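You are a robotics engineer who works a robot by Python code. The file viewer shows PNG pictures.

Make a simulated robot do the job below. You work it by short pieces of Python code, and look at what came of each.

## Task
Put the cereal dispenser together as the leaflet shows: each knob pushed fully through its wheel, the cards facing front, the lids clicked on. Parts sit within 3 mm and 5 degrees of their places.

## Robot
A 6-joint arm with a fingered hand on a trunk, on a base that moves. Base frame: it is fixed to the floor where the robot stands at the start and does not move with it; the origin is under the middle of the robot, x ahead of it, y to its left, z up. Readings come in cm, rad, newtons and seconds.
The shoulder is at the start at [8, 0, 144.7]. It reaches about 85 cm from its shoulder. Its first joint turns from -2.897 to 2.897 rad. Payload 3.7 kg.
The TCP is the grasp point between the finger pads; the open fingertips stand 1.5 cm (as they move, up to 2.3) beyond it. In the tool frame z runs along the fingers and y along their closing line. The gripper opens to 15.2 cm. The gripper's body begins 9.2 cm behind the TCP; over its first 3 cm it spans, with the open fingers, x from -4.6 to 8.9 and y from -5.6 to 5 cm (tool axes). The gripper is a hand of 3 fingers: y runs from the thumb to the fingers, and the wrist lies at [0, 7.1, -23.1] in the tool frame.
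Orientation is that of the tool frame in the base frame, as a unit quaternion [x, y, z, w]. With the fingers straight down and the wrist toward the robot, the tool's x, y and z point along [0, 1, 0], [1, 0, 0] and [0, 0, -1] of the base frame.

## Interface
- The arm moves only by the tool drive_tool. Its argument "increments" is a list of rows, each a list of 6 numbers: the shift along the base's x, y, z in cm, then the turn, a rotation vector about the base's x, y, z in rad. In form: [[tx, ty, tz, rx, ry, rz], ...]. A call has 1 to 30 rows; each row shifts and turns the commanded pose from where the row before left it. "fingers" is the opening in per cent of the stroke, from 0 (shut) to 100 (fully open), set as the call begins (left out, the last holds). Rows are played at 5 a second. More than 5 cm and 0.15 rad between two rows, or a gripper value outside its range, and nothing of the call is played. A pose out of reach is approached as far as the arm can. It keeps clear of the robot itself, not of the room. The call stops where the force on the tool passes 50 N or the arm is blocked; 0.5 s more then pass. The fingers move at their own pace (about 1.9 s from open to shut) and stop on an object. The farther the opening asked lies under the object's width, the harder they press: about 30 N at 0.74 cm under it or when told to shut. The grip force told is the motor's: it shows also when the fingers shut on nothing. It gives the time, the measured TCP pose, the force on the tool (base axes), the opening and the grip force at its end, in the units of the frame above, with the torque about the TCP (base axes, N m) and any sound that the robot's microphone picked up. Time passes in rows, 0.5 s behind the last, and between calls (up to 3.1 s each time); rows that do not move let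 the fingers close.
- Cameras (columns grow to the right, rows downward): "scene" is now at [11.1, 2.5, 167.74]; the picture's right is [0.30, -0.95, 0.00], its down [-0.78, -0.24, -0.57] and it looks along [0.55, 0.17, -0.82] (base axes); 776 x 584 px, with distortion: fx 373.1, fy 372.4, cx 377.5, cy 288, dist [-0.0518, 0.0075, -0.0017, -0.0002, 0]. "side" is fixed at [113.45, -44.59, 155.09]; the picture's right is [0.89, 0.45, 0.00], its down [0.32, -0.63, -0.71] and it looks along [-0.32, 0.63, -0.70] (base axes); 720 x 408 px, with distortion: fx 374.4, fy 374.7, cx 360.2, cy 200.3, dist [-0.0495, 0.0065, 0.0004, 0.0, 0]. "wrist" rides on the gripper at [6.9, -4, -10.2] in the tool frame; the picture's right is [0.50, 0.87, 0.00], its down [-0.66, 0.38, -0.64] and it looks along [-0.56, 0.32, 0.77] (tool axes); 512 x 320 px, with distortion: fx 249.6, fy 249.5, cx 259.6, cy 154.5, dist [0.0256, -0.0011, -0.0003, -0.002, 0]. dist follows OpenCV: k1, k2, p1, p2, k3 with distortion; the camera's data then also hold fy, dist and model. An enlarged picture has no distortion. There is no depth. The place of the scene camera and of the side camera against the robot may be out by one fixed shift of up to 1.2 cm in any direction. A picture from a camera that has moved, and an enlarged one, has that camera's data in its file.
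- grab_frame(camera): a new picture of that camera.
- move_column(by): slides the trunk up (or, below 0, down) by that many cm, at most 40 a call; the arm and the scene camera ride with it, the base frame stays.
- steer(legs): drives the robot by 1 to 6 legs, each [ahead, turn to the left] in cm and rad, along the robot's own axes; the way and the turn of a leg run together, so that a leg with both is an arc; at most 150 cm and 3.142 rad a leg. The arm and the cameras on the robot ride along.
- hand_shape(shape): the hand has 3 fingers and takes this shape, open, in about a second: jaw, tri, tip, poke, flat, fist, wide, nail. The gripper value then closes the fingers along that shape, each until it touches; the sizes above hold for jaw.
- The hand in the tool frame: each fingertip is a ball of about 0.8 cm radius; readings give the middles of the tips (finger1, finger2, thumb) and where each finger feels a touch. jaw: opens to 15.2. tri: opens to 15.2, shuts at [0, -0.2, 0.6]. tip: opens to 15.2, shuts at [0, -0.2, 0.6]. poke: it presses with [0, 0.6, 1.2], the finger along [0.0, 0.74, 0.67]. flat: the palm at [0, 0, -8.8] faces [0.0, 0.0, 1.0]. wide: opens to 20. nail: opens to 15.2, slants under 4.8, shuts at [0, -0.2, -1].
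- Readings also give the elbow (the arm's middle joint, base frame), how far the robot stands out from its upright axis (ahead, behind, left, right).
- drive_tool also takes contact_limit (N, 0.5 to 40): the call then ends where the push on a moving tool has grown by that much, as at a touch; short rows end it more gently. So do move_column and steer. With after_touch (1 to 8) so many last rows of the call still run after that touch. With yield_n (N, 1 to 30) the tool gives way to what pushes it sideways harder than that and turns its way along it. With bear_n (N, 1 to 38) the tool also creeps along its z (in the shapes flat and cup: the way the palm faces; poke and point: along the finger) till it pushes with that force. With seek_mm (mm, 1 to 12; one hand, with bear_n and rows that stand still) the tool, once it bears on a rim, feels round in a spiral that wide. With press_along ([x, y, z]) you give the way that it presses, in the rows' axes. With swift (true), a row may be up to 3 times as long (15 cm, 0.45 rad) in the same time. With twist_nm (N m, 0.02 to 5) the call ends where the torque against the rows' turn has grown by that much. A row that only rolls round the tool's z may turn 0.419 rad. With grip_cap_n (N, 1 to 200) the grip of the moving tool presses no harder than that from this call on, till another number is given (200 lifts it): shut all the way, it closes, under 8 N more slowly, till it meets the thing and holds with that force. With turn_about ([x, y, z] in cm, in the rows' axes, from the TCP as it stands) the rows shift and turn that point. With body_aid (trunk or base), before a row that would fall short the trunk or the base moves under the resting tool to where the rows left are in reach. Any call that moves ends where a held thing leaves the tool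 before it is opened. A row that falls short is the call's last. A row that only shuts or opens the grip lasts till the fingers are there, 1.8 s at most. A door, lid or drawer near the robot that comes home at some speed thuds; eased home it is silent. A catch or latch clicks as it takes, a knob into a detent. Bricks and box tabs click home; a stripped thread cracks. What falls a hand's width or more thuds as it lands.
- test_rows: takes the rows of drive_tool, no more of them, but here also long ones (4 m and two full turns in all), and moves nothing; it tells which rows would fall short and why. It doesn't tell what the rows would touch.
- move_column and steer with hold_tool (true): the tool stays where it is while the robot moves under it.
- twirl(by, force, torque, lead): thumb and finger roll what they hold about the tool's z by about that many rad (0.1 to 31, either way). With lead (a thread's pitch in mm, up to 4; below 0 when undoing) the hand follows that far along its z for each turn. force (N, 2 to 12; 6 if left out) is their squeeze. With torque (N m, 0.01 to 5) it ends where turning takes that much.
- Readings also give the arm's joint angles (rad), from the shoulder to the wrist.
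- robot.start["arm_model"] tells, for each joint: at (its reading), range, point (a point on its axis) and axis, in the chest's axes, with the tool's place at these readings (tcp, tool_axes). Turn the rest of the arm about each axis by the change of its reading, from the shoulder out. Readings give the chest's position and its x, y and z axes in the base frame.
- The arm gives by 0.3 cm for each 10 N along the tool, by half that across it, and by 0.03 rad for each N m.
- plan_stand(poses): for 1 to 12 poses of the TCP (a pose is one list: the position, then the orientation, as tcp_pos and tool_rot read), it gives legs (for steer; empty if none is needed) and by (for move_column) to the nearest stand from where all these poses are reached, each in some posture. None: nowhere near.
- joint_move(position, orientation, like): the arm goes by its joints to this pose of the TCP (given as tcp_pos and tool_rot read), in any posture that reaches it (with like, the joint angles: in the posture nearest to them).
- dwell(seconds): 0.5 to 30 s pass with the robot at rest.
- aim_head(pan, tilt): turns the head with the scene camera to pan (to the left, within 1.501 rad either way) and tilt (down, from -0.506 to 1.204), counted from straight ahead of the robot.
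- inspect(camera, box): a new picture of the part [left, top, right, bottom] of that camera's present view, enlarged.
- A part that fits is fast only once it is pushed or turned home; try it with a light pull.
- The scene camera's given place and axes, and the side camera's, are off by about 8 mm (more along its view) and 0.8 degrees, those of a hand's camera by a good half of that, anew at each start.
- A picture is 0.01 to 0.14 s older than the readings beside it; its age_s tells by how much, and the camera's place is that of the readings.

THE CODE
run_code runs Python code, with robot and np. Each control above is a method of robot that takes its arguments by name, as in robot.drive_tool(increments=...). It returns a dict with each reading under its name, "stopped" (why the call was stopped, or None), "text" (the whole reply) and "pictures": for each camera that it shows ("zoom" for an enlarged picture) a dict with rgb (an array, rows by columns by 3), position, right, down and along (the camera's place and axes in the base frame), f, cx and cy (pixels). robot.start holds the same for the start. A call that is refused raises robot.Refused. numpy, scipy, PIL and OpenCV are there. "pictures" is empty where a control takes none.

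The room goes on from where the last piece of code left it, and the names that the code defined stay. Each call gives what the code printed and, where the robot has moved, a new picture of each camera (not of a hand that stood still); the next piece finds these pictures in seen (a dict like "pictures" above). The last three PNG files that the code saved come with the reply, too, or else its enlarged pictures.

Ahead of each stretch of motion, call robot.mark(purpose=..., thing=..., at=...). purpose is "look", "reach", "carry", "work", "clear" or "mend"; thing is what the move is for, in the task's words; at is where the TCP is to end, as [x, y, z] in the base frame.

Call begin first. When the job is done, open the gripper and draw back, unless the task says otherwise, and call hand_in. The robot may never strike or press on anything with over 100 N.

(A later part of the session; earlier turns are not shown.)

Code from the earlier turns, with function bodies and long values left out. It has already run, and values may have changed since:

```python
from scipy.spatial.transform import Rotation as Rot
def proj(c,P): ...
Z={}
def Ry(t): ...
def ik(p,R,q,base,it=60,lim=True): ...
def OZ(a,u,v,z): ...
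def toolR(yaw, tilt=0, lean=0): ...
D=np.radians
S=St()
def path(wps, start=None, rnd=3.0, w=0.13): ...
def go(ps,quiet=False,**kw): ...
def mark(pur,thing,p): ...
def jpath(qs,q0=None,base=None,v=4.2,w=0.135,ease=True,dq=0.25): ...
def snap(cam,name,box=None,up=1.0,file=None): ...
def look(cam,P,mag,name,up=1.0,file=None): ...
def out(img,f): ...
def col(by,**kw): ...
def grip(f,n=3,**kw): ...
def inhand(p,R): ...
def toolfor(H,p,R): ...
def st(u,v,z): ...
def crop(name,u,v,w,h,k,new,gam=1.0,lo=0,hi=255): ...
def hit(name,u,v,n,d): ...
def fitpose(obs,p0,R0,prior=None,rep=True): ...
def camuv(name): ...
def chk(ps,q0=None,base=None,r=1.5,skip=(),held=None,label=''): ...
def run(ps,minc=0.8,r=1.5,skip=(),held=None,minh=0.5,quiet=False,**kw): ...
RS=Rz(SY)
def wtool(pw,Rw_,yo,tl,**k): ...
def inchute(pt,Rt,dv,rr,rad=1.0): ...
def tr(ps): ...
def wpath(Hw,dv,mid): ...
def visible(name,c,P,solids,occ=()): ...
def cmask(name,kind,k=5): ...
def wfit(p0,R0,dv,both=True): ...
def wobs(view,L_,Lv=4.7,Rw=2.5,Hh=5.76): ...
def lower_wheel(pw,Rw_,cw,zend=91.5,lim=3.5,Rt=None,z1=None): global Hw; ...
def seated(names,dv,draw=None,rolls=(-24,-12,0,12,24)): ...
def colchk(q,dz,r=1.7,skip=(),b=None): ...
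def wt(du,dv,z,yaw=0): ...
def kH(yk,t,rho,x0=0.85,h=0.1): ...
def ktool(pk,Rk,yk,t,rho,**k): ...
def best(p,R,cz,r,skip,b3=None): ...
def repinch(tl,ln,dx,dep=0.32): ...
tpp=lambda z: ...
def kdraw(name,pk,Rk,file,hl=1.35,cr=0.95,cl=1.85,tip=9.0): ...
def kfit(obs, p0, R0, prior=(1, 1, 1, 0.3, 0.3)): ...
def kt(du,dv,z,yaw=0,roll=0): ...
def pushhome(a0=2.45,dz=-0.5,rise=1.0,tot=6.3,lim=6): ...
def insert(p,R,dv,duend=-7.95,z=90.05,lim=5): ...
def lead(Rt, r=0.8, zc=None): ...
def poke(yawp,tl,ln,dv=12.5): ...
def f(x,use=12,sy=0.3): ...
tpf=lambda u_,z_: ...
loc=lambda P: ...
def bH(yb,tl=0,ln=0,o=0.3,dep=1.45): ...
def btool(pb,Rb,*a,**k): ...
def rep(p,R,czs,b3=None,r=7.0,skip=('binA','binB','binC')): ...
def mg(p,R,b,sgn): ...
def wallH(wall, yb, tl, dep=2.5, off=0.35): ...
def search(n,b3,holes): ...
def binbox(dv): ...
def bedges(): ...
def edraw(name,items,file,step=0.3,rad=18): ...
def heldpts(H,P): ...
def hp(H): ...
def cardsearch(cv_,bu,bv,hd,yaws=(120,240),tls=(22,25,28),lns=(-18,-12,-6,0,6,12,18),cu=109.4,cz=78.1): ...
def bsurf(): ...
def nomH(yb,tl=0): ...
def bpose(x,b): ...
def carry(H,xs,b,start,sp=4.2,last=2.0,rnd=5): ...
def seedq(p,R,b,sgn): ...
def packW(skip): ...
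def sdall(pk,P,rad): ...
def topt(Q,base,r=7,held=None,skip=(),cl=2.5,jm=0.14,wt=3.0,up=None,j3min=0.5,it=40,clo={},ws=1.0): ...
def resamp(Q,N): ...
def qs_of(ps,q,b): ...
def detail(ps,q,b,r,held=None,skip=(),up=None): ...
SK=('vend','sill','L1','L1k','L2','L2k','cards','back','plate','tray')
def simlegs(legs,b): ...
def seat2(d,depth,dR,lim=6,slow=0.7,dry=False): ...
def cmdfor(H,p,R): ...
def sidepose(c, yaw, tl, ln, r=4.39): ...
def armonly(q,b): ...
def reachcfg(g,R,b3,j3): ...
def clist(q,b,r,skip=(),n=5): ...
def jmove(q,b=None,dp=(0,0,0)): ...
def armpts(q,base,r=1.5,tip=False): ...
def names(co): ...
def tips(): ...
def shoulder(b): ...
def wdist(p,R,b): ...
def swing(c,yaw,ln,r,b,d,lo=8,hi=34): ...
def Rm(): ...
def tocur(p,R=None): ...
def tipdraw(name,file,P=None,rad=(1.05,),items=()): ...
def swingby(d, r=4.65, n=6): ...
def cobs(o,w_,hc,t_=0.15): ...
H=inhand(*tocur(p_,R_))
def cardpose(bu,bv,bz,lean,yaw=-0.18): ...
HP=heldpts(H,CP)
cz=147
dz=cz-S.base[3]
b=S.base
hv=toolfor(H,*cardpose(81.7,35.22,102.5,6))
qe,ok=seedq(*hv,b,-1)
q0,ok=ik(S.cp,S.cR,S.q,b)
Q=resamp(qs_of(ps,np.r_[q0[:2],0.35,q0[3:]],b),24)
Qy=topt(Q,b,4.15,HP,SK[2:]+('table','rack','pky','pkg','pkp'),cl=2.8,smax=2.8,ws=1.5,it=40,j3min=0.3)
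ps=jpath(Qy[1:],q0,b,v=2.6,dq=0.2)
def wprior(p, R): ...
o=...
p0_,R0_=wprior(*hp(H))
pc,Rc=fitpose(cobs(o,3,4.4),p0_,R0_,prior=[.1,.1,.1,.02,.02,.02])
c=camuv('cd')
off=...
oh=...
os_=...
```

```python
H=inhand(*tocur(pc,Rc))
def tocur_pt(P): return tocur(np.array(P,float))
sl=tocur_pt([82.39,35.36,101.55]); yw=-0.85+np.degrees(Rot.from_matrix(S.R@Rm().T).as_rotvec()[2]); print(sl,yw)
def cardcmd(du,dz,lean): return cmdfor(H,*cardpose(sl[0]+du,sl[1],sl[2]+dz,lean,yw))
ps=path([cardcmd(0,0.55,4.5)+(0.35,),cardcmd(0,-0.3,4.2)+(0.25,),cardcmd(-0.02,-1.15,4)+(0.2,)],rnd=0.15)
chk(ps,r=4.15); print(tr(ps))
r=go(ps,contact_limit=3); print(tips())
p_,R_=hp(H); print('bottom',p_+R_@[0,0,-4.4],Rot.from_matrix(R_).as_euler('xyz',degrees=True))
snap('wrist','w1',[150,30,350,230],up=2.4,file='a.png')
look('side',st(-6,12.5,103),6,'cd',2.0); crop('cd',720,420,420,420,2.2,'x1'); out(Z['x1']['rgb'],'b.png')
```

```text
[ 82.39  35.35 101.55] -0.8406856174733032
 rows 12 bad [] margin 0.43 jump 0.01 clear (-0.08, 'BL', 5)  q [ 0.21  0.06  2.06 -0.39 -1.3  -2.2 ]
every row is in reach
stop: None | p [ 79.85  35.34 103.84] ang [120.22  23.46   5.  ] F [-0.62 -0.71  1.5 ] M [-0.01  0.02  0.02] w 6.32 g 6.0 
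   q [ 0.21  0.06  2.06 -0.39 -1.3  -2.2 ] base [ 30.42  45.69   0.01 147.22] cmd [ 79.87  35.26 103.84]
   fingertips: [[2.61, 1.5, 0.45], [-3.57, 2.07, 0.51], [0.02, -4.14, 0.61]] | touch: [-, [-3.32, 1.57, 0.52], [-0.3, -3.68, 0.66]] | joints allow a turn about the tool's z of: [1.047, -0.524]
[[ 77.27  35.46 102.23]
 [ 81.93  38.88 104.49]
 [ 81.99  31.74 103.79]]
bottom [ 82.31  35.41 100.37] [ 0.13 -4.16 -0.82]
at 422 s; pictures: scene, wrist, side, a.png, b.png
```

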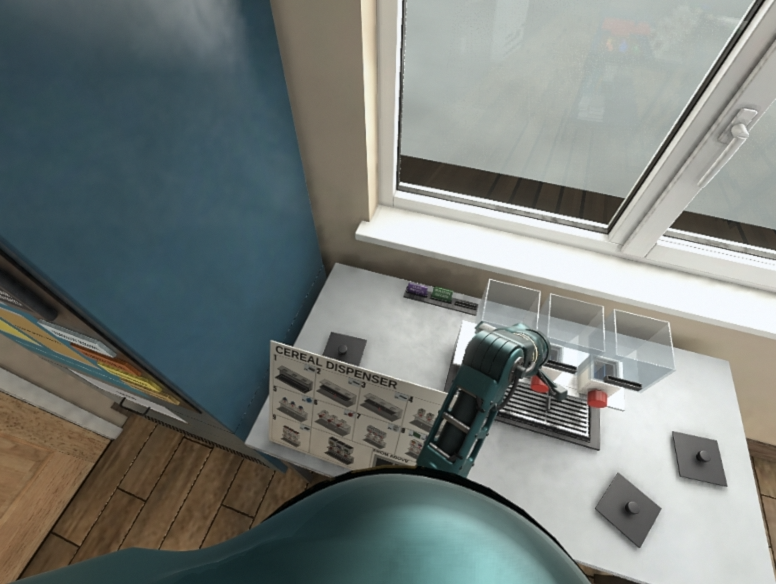

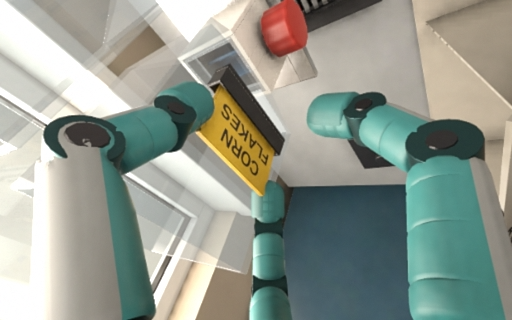

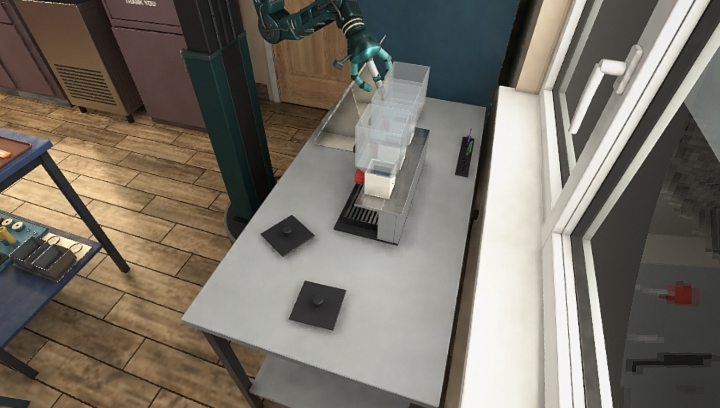

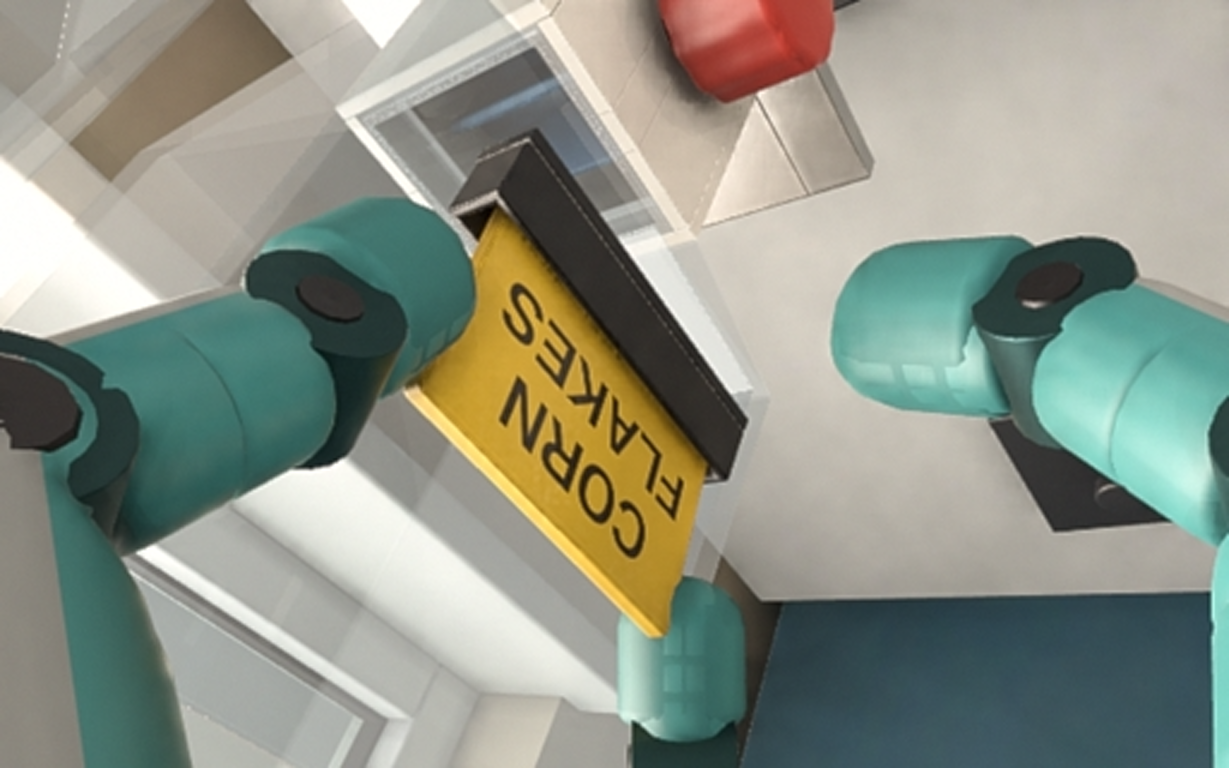

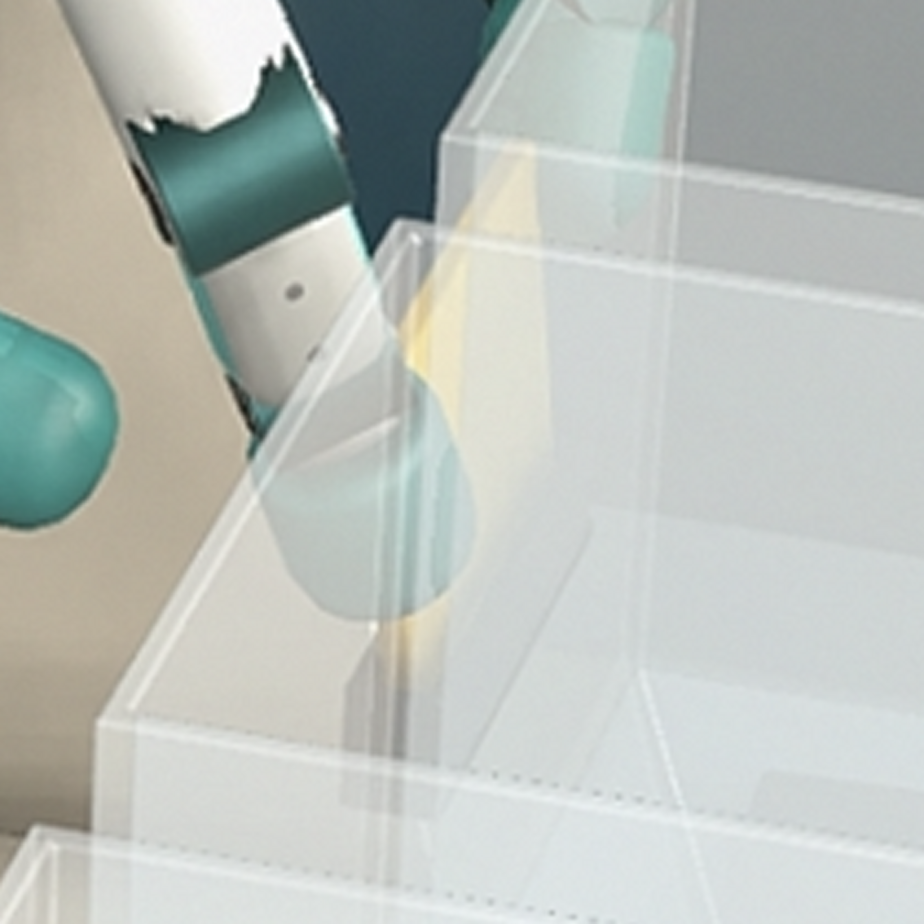

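```python
def holderfit(oh,dv):
    pb,Rb=fitpose(oh,st(0,dv,109.1),RS,prior=[1,1,1,.003,.003,.02]); return pb+Rb@[-5.94,0,-7.5],Rb
HM_=[(-6.45,-3.35,-7.5),(-5.43,-3.35,-7.5),(-6.45,3.35,-7.5),(-6.45,-3.35,-8.95),(-6.45,3.35,-8.95)]
def hpk(n,L): return [(n,)+tuple(p)+(m,) for p,m in zip(L,HM_) if p is not None]
s_,Rb=holderfit(hpk('w1',[(499,191),(452,209),(725,479),(533,129),(746,421)]),12.5)
pc,Rc=wprior(*hp(H)); print('slot',s_,'card bottom rel',Rb.T@(pc+Rc@[0,0,-4.4]-s_),'top rel',Rb.T@(pc-s_))
tm=S.pm+np.array(S.r['fingertips'])@Rm().T; print((tm-s_)@Rb)
crop('w1',600,300,330,400,2.4,'x1',gam=0.6); out(Z['x1']['rgb'],'a.png')
```

```text
fit [ 88.35  35.33 108.9 ] rpy [ 0.07 -0.01 -0.28] res [0.2 2.7 0.7 3.7 2.3]
slot [ 82.41  35.36 101.4 ] card bottom rel [-0.14  0.03 -1.  ] top rel [-0.47  0.02  3.39]
[[-5.18  0.06  0.85]
 [-0.54  3.5   3.12]
 [-0.45 -3.64  2.41]]
at 422 s; pictures: a.png
```

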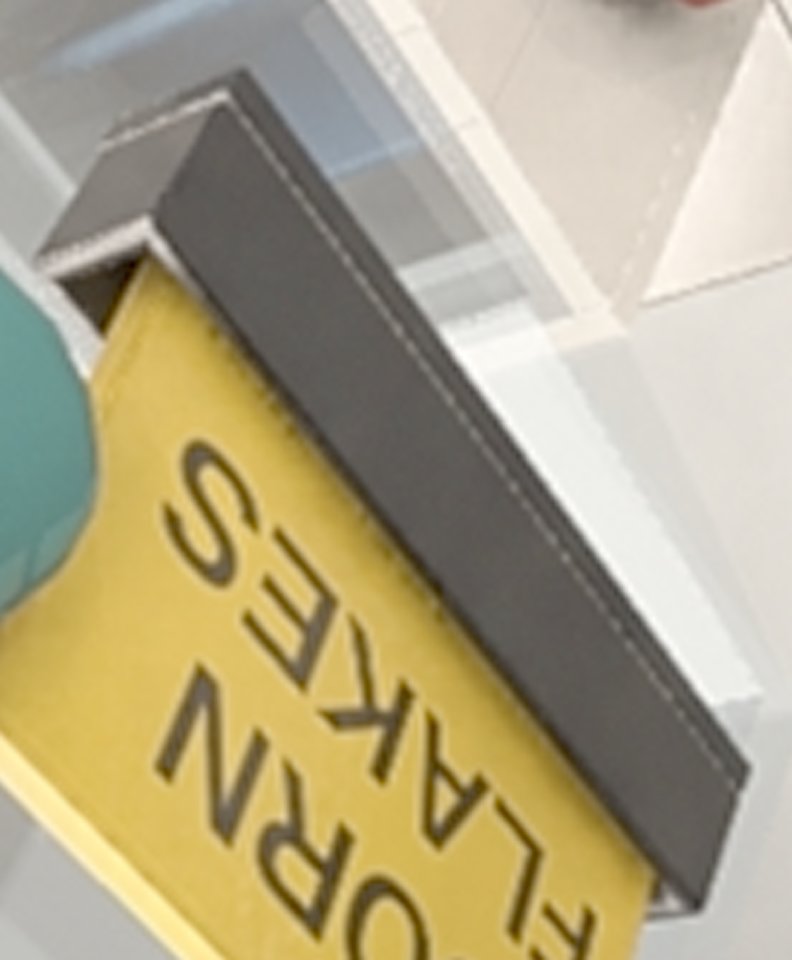

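```python
def pivot(bot,deg,d=(0,0,0),n=2):
    ps=[]
    for s in np.arange(1,n+1)/n:
        dR=Ry(D(deg*s)); ps.append((bot+dR@(S.cp-bot)+s*np.array(d,float),dR@S.cR))
    return ps
p_,R_=hp(H); bot=p_+R_@[0,0,-4.4]+(S.cp-S.p)
r=go(pivot(bot,1.8,[0.02,0,-0.05]),contact_limit=3)
mark('clear','yellow card',S.cp+[-3,0,2])
r=grip(49.5,3); print(tips())
snap('wrist','w1',[150,30,350,230],up=2.4,file='a.png')
look('side',st(-6,12.5,103),6,'cd',2.0); crop('cd',720,420,420,420,2.2,'x1'); out(Z['x1']['rgb'],'b.png')
```

```text
stop: None | p [ 79.94  35.3  103.9 ] ang [120.23  21.54   4.73] F [-1.12  0.59  1.1 ] M [-0.01 -0.07  0.07] w 6.32 g 5.4 
   q [ 0.21  0.09  2.05 -0.4  -1.34 -2.22] base [ 30.42  45.69   0.01 147.23] cmd [ 80.    35.26 103.86]
   fingertips: [[2.61, 1.5, 0.45], [-3.57, 2.07, 0.51], [0.02, -4.14, 0.61]] | touch: [-, [-3.33, 1.61, 0.48], [-0.3, -3.67, 0.63]] | joints allow a turn about the tool's z of: [1.047, -0.524]
stop: None | p [ 79.97  35.32 103.88] ang [120.04  21.51   4.76] F [-2.07 -0.27  0.3 ] M [-0.05  0.03  0.  ] w 7.41 g 0.1 
   q [ 0.2   0.09  2.04 -0.4  -1.34 -2.21] base [ 30.42  45.69   0.01 147.23] cmd [ 80.    35.26 103.86]
   mean force: [-1.37, -0.08, 0.3] | fingertips: [[3.92, 2.24, 0.66], [-3.92, 2.33, 0.71], [-0.04, -4.55, 0.54]] | touch: [-, [-4.8, 2.25, 1.04], [-0.53, -4.89, 1.49]] | joints allow a turn about the tool's z of: [1.047, -0.524]
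[[ 76.02  35.48 101.62]
 [ 82.31  39.27 104.37]
 [ 82.32  31.38 103.9 ]]
at 425 s; pictures: scene, wrist, side, a.png, b.png
```

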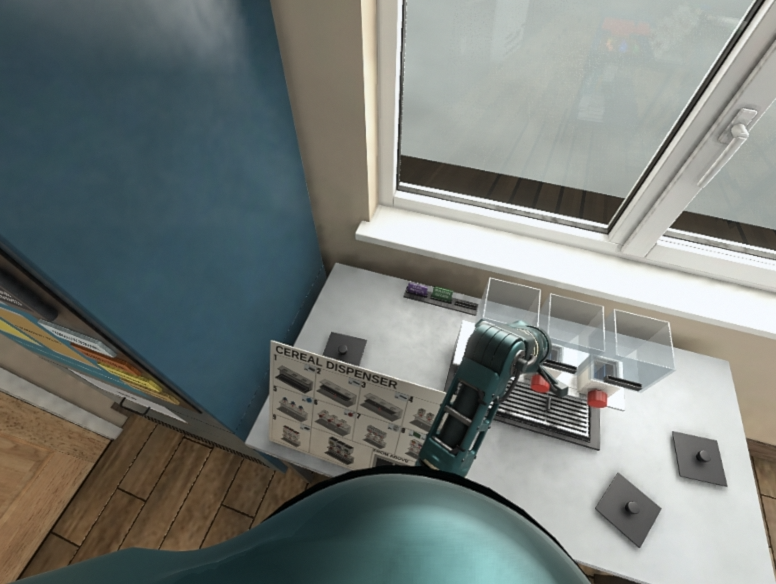

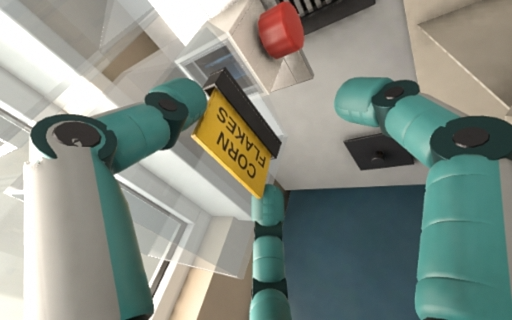

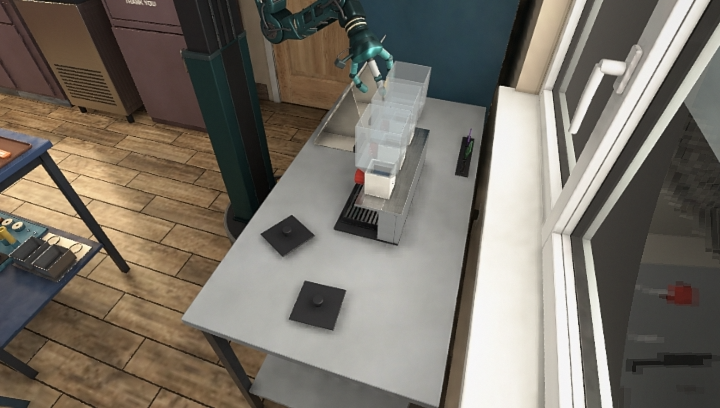

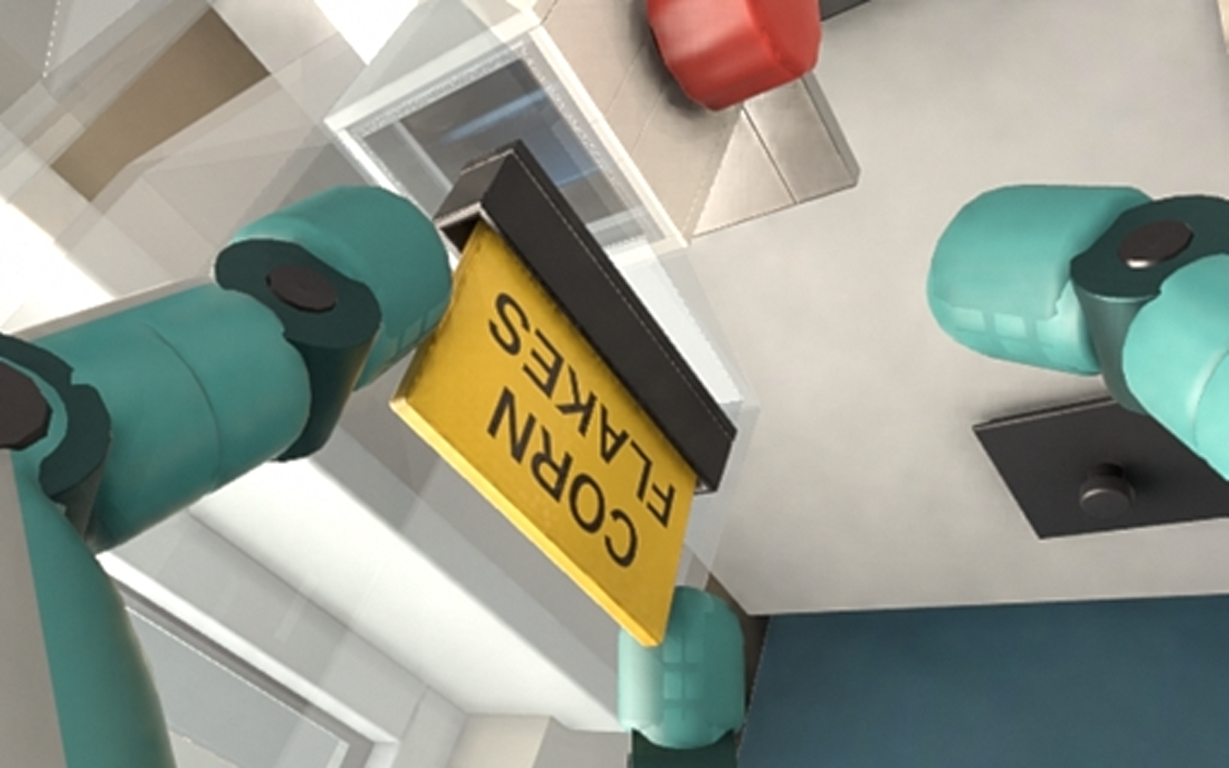

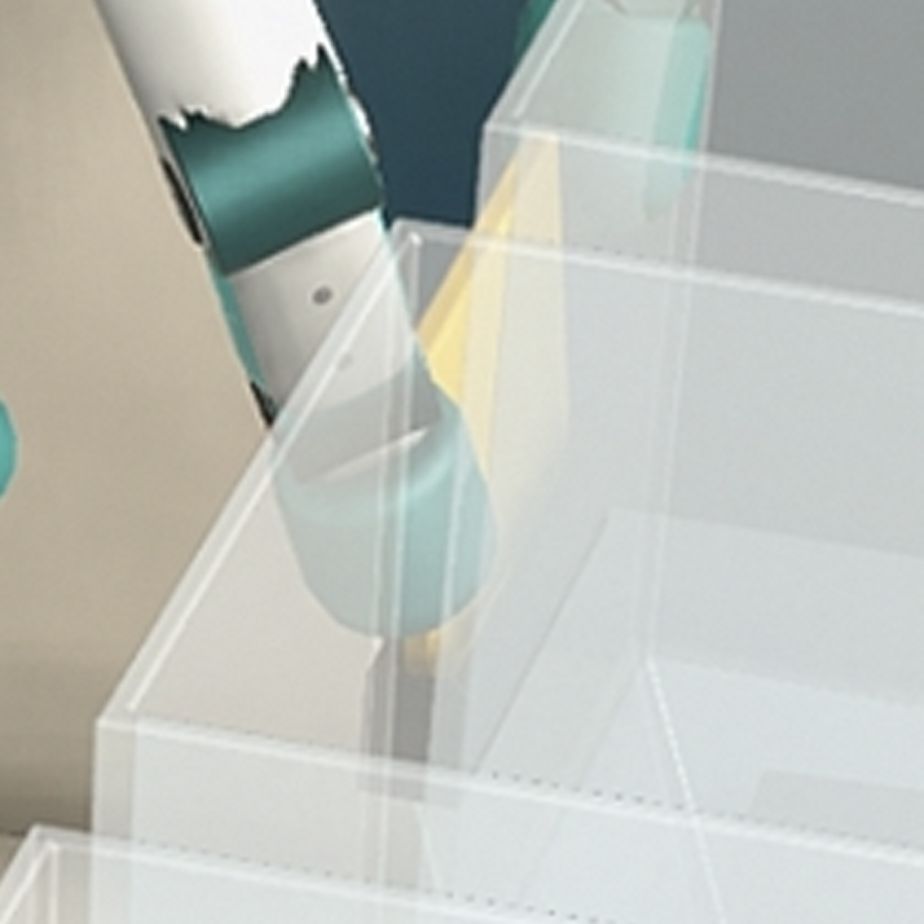

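```python
pb,Rb=fitpose(hpk('w1',[(481,203),(434,219),(714,490),(520,141),(737,433)]),st(0.5,12.5,109.15),RS@Ry(D(1.7)),prior=[1,1,.05,.003,.003,.02]); s_=pb+Rb@[-5.94,0,-7.5]
o=[('w1',403,396,(-1,-1,0)),('w1',660,641,(-1,1,0)),('w1',390,403,(1,-1,0)),('w1',646,647,(1,1,0))]
pc,Rc=fitpose(cobs(o,3,4.4),s_+[-.3,0,3.2],Rb,prior=[1,1,1,.003,.003,.02]); print('top rel',Rb.T@(pc-s_))
pc,Rc=fitpose(cobs(o,3,4.4),s_+[-.3,0,3.2],Rb,prior=[1,1,.01,.003,.003,.02]); print('top rel',Rb.T@(pc-s_))
tm=S.pm+np.array(S.r['fingertips'])@Rm().T; print((tm-s_)@Rb)
tc=S.pm+np.array([[-4.8,2.25,1.04],[-0.53,-4.89,1.49]])@Rm().T; print((tc-s_)@Rb)
crop('w1',560,400,460,560,1.8,'x1',gam=0.7); out(Z['x1']['rgb'],'a.png')
```

```text
fit [ 88.64  35.17 109.08] rpy [ 0.03  1.65 -0.34] res [0.6 3.5 3.9 2.4 2. ]
fit [ 82.15  35.31 104.95] rpy [0.04 1.65 0.23] res [2.2 2.7 2.1 3.4]
top rel [-0.43  0.1   3.18]
fit [ 82.14  35.3  104.96] rpy [0.03 1.65 0.18] res [2.1 2.9 2.1 3.2]
top rel [-0.44  0.09  3.19]
[[-6.56  0.25 -0.33]
 [-0.38  4.07  2.6 ]
 [-0.3  -3.81  2.13]]
[[ 0.49  4.45  2.64]
 [ 0.62 -3.8   1.49]]
at 425 s; pictures: a.png
```

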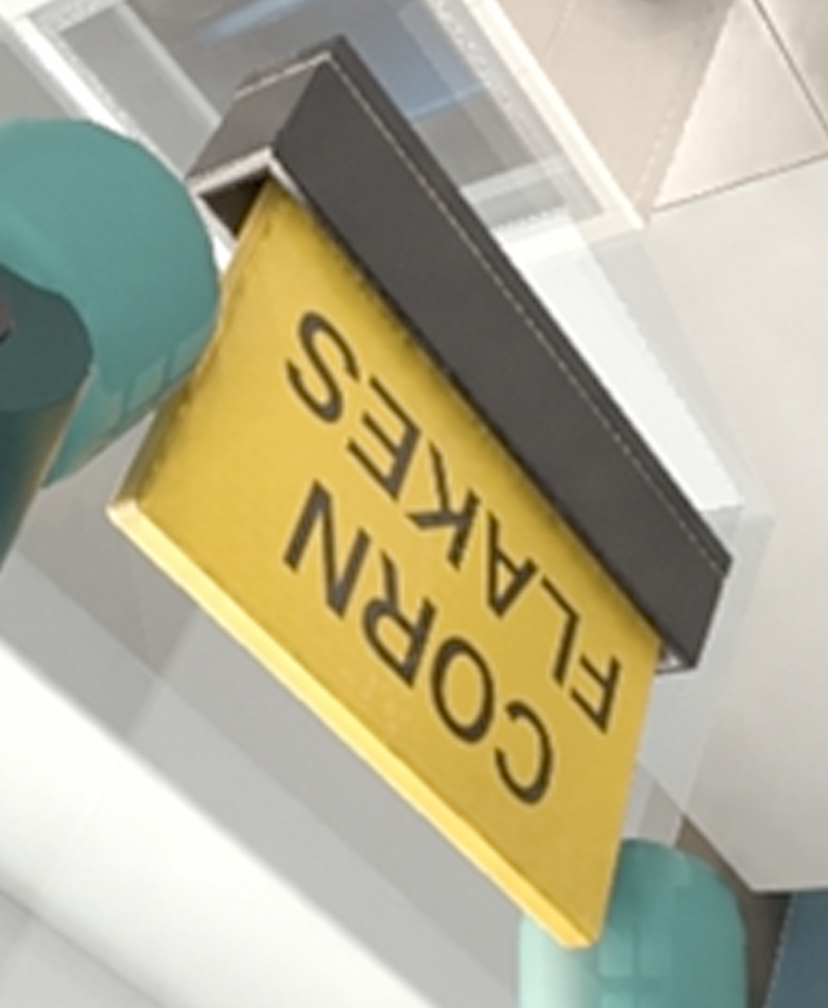

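```python
snap('wrist','w3',[190,110,290,210],up=2.6,file='a.png')
look('scene',st(-5.9,-12.5,101),6,'hs',1.6); crop('hs',621,467,330,200,3.6,'x2',gam=0.5); out(Z['x2']['rgb'],'b.png')
look('side',[109.5,46,77],6,'cd3',2.0); crop('cd3',700,430,300,400,2.4,'x3',gam=0.6); out(Z['x3']['rgb'],'c.png')
c=camuv('w3'); print(Z['w3']['rgb'].shape,[proj(c,(pc+Rc@np.array(m))[None])[0] for m in((-.15,-3,0),(.15,-3,0),(-.15,3,0),(.15,3,0))])
```

```text
(832, 1331, 3) [array([296.95, 197.93]), array([263.1 , 205.82]), array([849.71, 729.05]), array([817.37, 728.98])]
at 425 s; pictures: a.png, b.png, c.png
```

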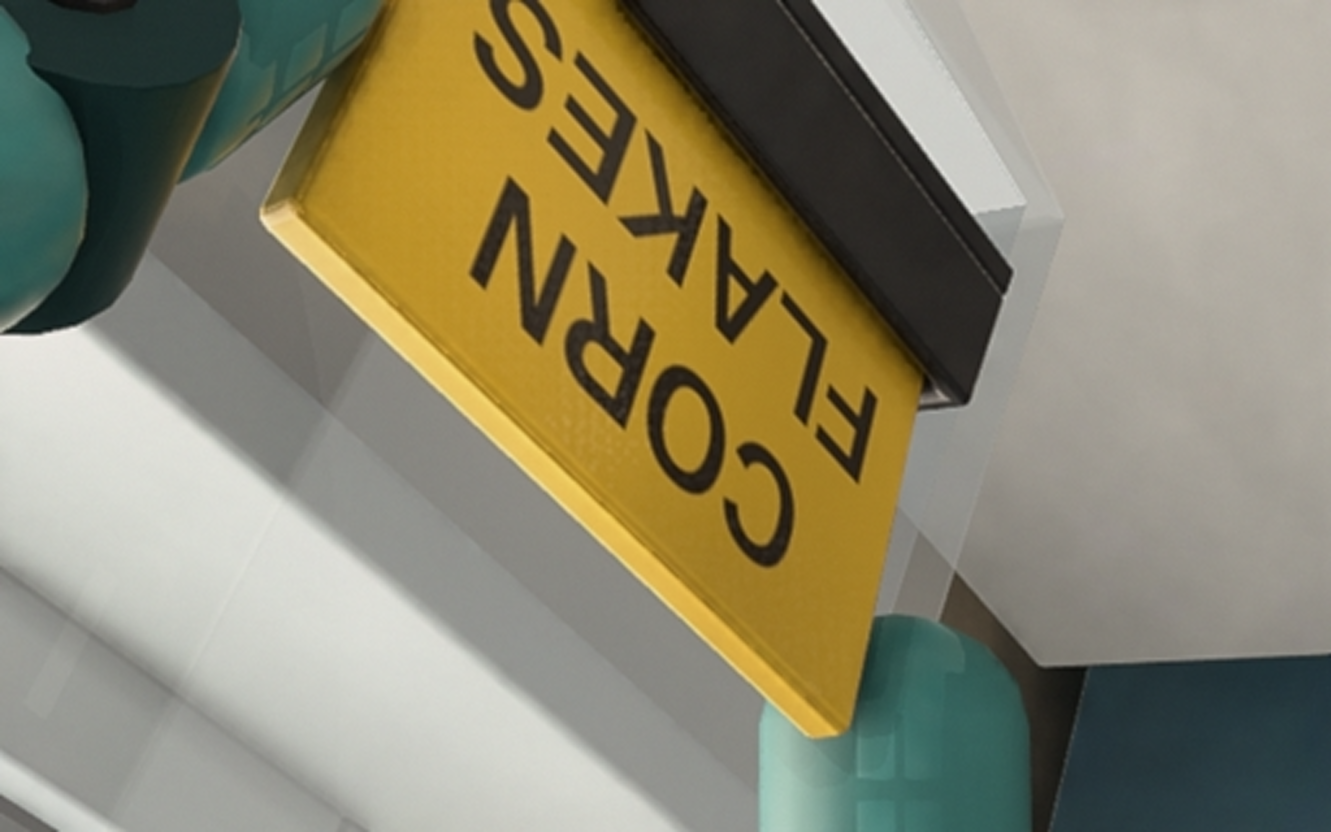

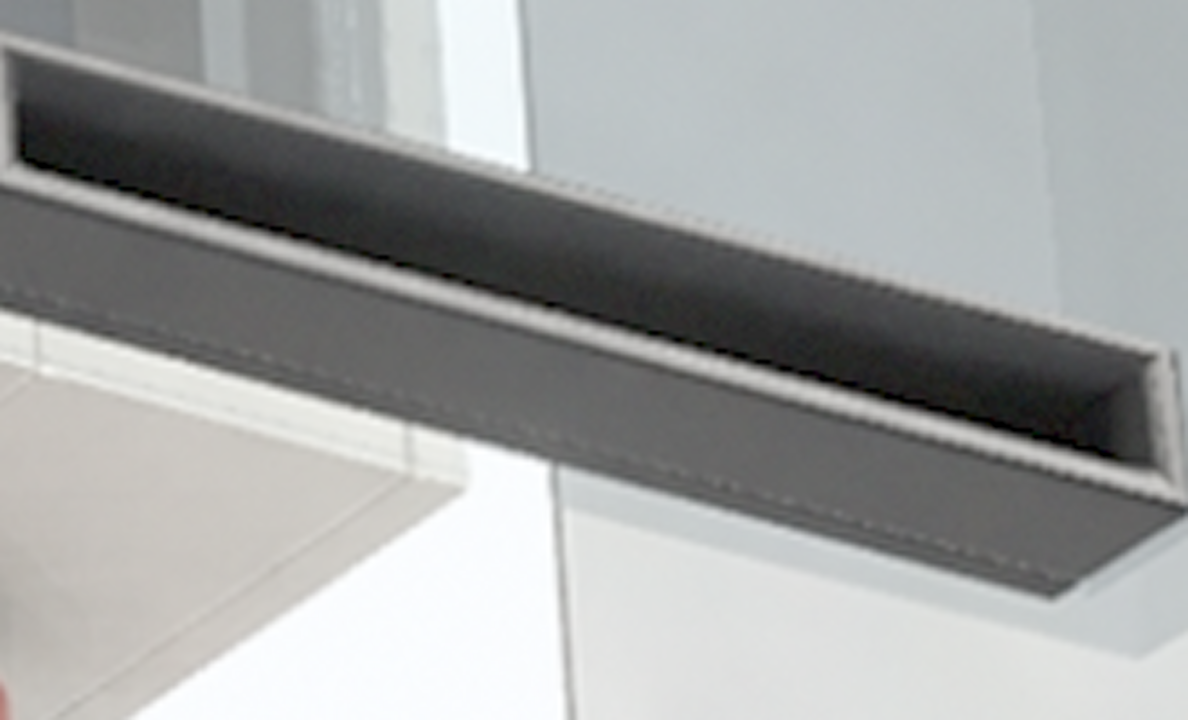

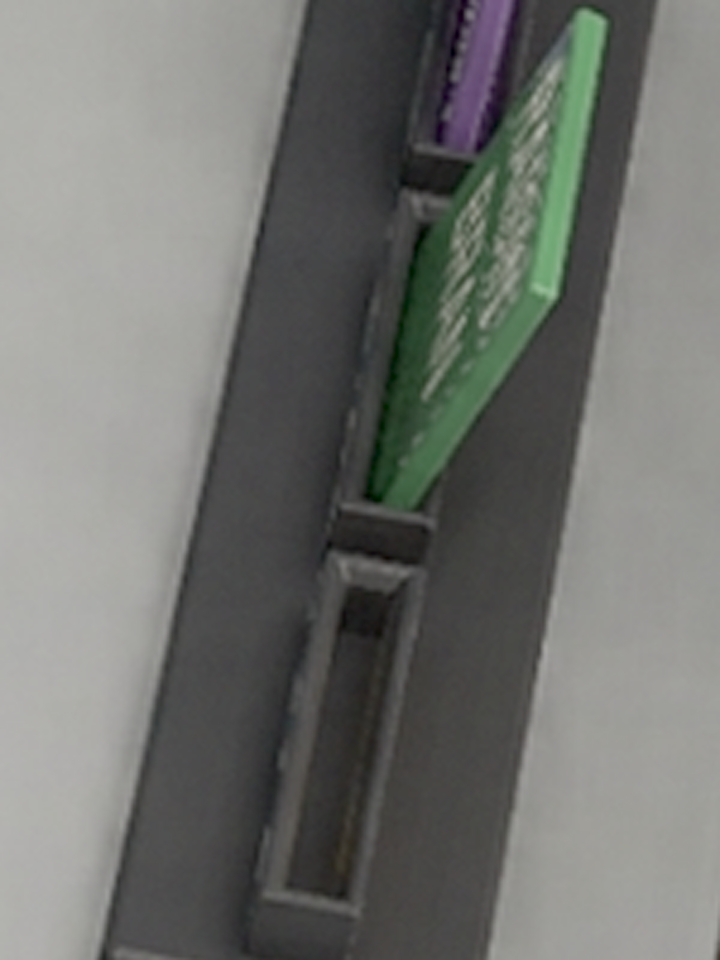

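```python
r=grip(53,2); print(tips())
snap('wrist','w1',[150,30,350,230],up=2.4,file='a.png')
look('side',st(-6,12.5,103),6,'cd',2.0); crop('cd',720,420,420,420,2.2,'x1'); out(Z['x1']['rgb'],'b.png')
```

```text
stop: None | p [ 79.97  35.33 103.87] ang [119.99  21.41   4.62] F [-0.85  1.66 -0.3 ] M [ 0.01 -0.03 -0.03] w 8.19 g 0.1 
   q [ 0.2   0.09  2.04 -0.4  -1.34 -2.21] base [ 30.41  45.69   0.01 147.24] cmd [ 80.    35.26 103.86]
   mean force: [-1.24, -0.12, 0.43] | fingertips: [[4.19, 2.43, 0.62], [-4.22, 2.39, 0.61], [0.0, -4.99, 0.52]] | touch: [-, -, [-0.51, -5.39, 1.46]] | joints allow a turn about the tool's z of: [1.047, -0.524]
[[ 75.69  35.53 101.54]
 [ 82.48  39.47 104.54]
 [ 82.48  30.98 103.95]]
at 426 s; pictures: scene, wrist, side, a.png, b.png
```

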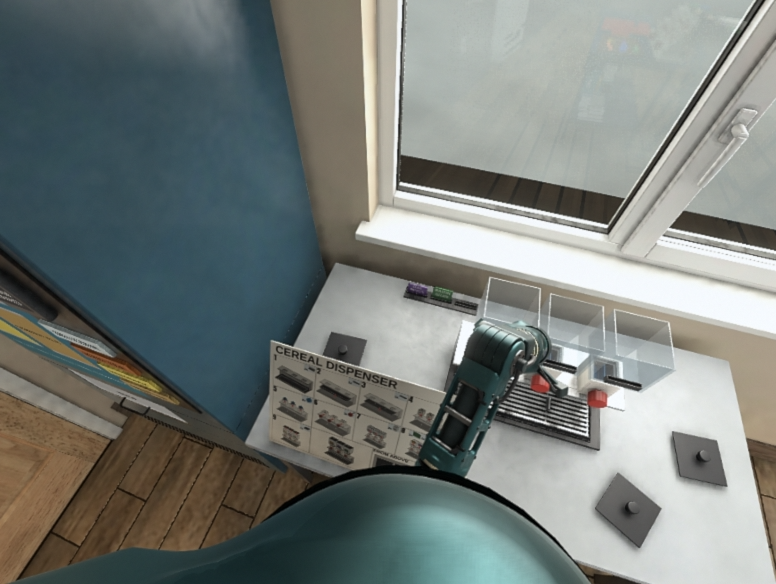

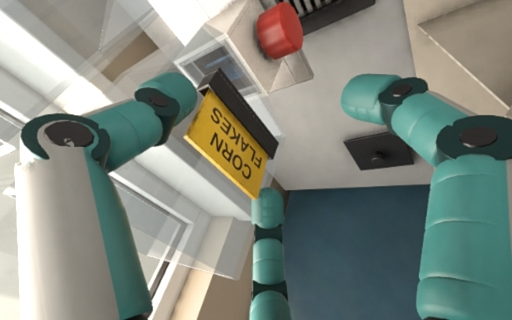

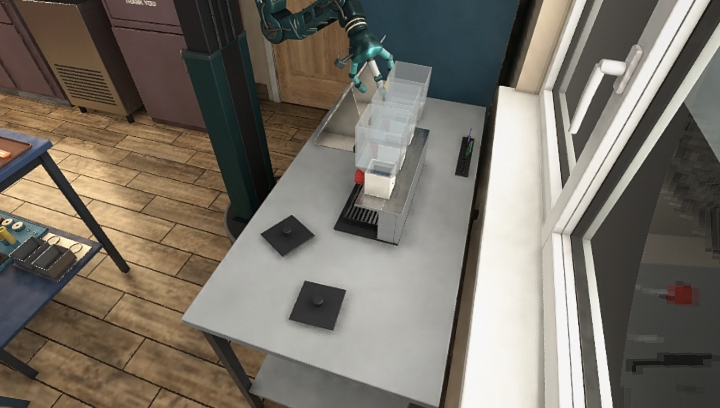

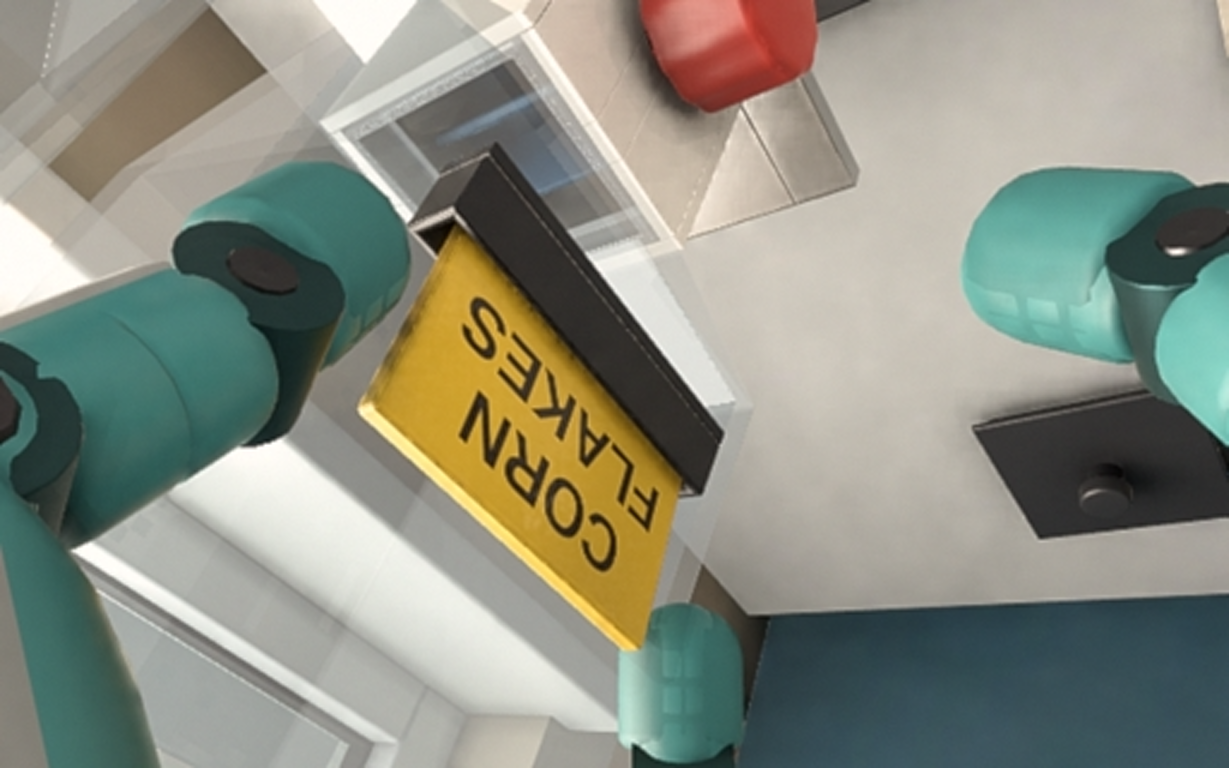

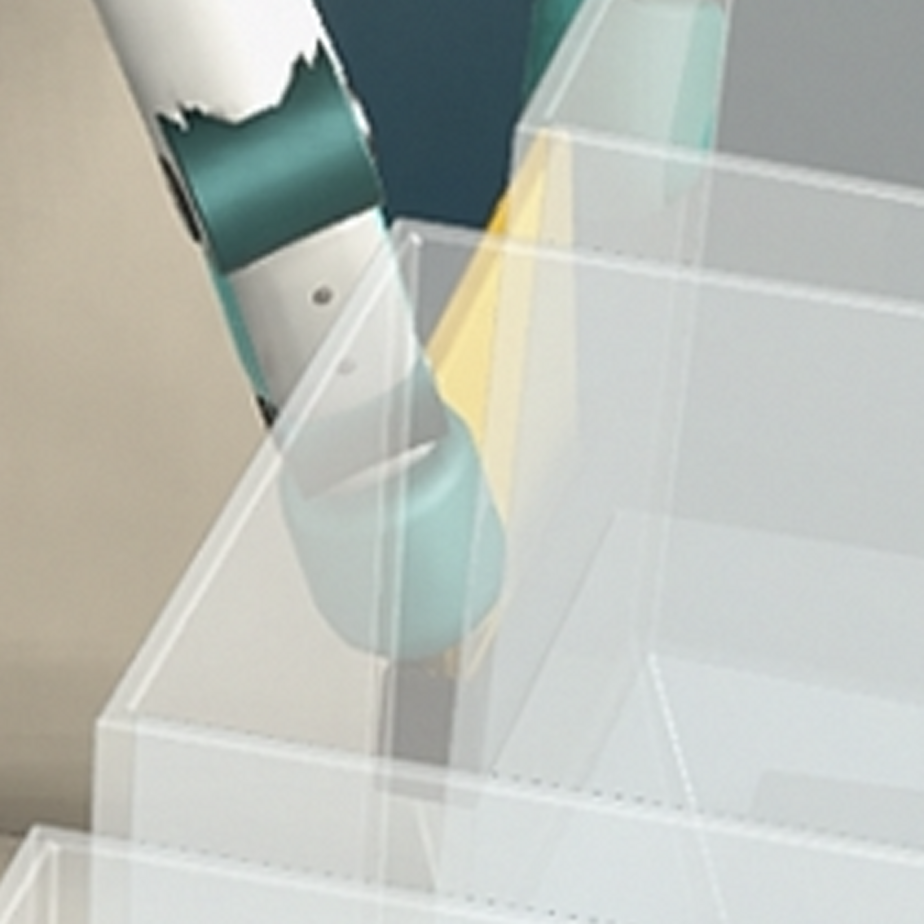

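```python
ps=[(S.cp+[-0.07*(i+1),0,0],S.cR) for i in range(10)]
ps+=path([(S.cp+[-2.2,0,0.6],S.cR,0.5)],start=ps[-1])
r=go(ps); print(tips())
snap('wrist','w1',[130,30,330,230],up=2.4,file='a.png')
look('side',st(-6,12.5,103),6,'cd',2.0); crop('cd',720,420,420,420,2.2,'x1'); out(Z['x1']['rgb'],'b.png')
```

```text
stop: None | p [ 77.76  35.26 104.54] ang [120.08  21.53   4.64] F [ 0.33  0.15 -0.1 ] M [0.02 0.04 0.01] w 8.04 g 0.0 
   q [ 0.22  0.04  2.13 -0.39 -1.37 -2.24] base [ 30.41  45.69   0.01 147.24] cmd [ 77.8   35.26 104.46]
   fingertips: [[4.19, 2.43, 0.62], [-4.22, 2.39, 0.61], [-0.03, -4.86, 0.59]] | joints allow a turn about the tool's z of: [0.873, -0.524]
[[ 73.48  35.45 102.19]
 [ 80.27  39.4  105.21]
 [ 80.27  31.05 104.55]]
at 429 s; pictures: scene, wrist, side, a.png, b.png
```

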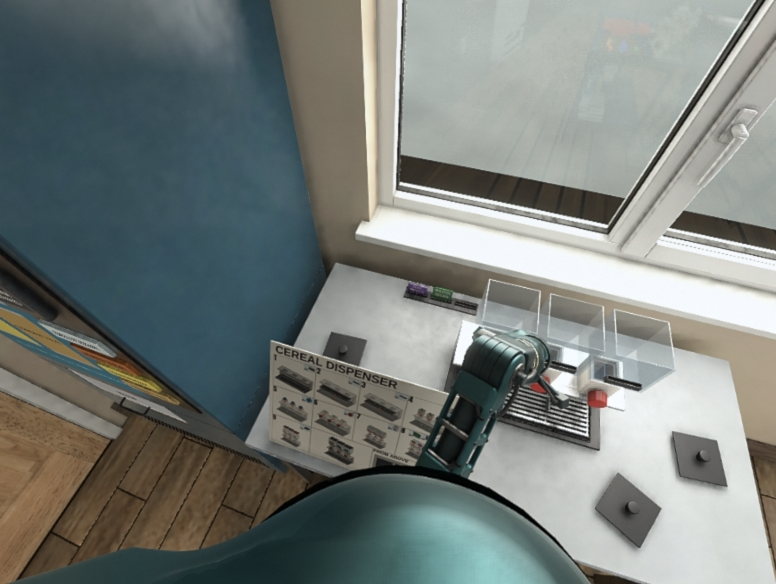

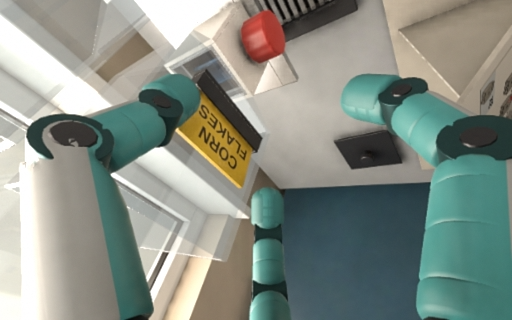

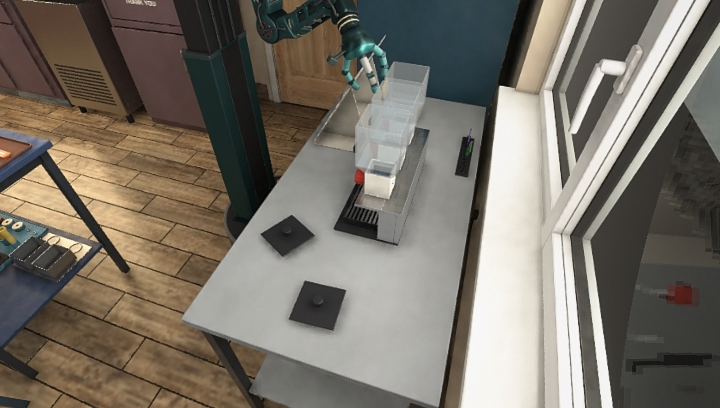

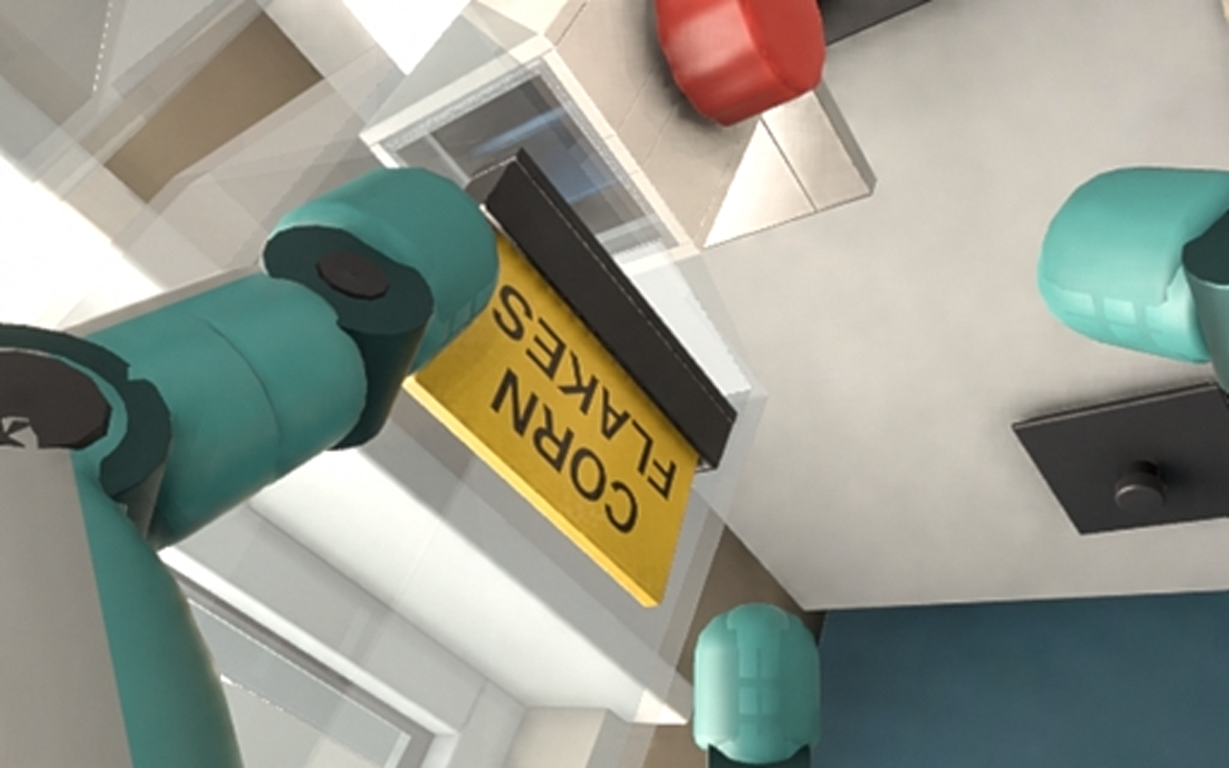

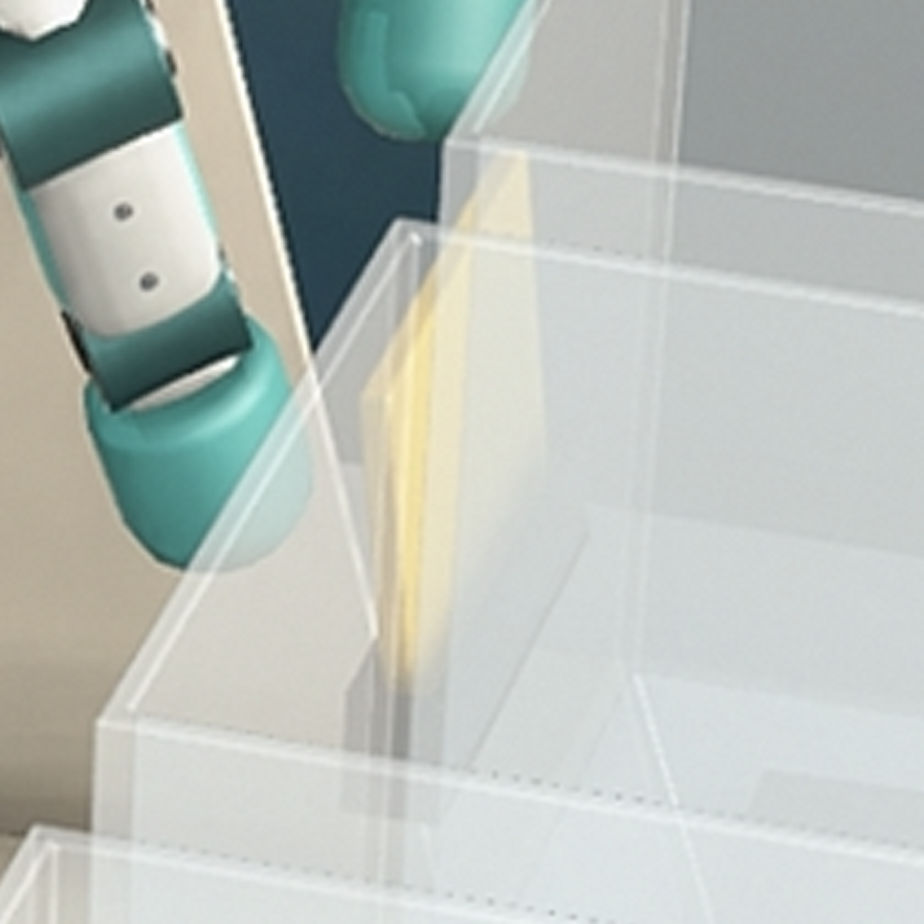

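```python
crop('cd',715,400,150,300,3.4,'x2',lo=140,hi=250); out(Z['x2']['rgb'],'a.png')
a_=Z['x2']['rgb'].astype(float); yel=np.clip((a_[...,0]+a_[...,1])/2-a_[...,2]+15,0,110)/110*255; out(np.dstack([yel]*3).astype(np.uint8),'b.png')
print(hit('x1',361,403,[0,1,0],32.35),hit('x1',378,630,[0,1,0],32.35),hit('x1',526,150,[0,1,0],38.35),hit('x1',547,450,[0,1,0],38.35),hit('x1',345,690,[0,1,0],32.0),hit('x1',341,808,[0,1,0],32.0))
pb,Rb=fitpose(hpk('w1',[(486,204),None,(716,469),(524,149),(737,416)]),st(0.05,12.5,109.07),RS,prior=[1,1,.02,.003,.003,.02]); s_=pb+Rb@[-5.94,0,-7.5]
o=[('w1',413,377,(-1,-1,0)),('w1',657,602,(-1,1,0)),('w1',401,386,(1,-1,0)),('w1',643,607,(1,1,0))]
pc,Rc=fitpose(cobs(o,3,4.4,.175),s_+[-.3,0,3.2],Rb,prior=[1,1,1,.003,.003,.02]); print('top rel',Rb.T@(pc-s_))
```

```text
[ 81.77  32.35 104.79] [ 82.1   32.35 102.15] [ 82.03  38.35 104.89] [ 82.5   38.35 101.33] [ 81.85  32.   101.57] [ 81.87  32.   100.12]
fit [ 88.21  35.16 109.07] rpy [ 0.03 -0.   -0.02] res [0.9 1.4 0.9 1.5]
fit [ 82.09  35.39 104.68] rpy [ 0.05 -0.01  0.37] res [2.8 1.8 2.6 2.3]
top rel [-0.18  0.23  3.11]
at 429 s; pictures: a.png, b.png
```

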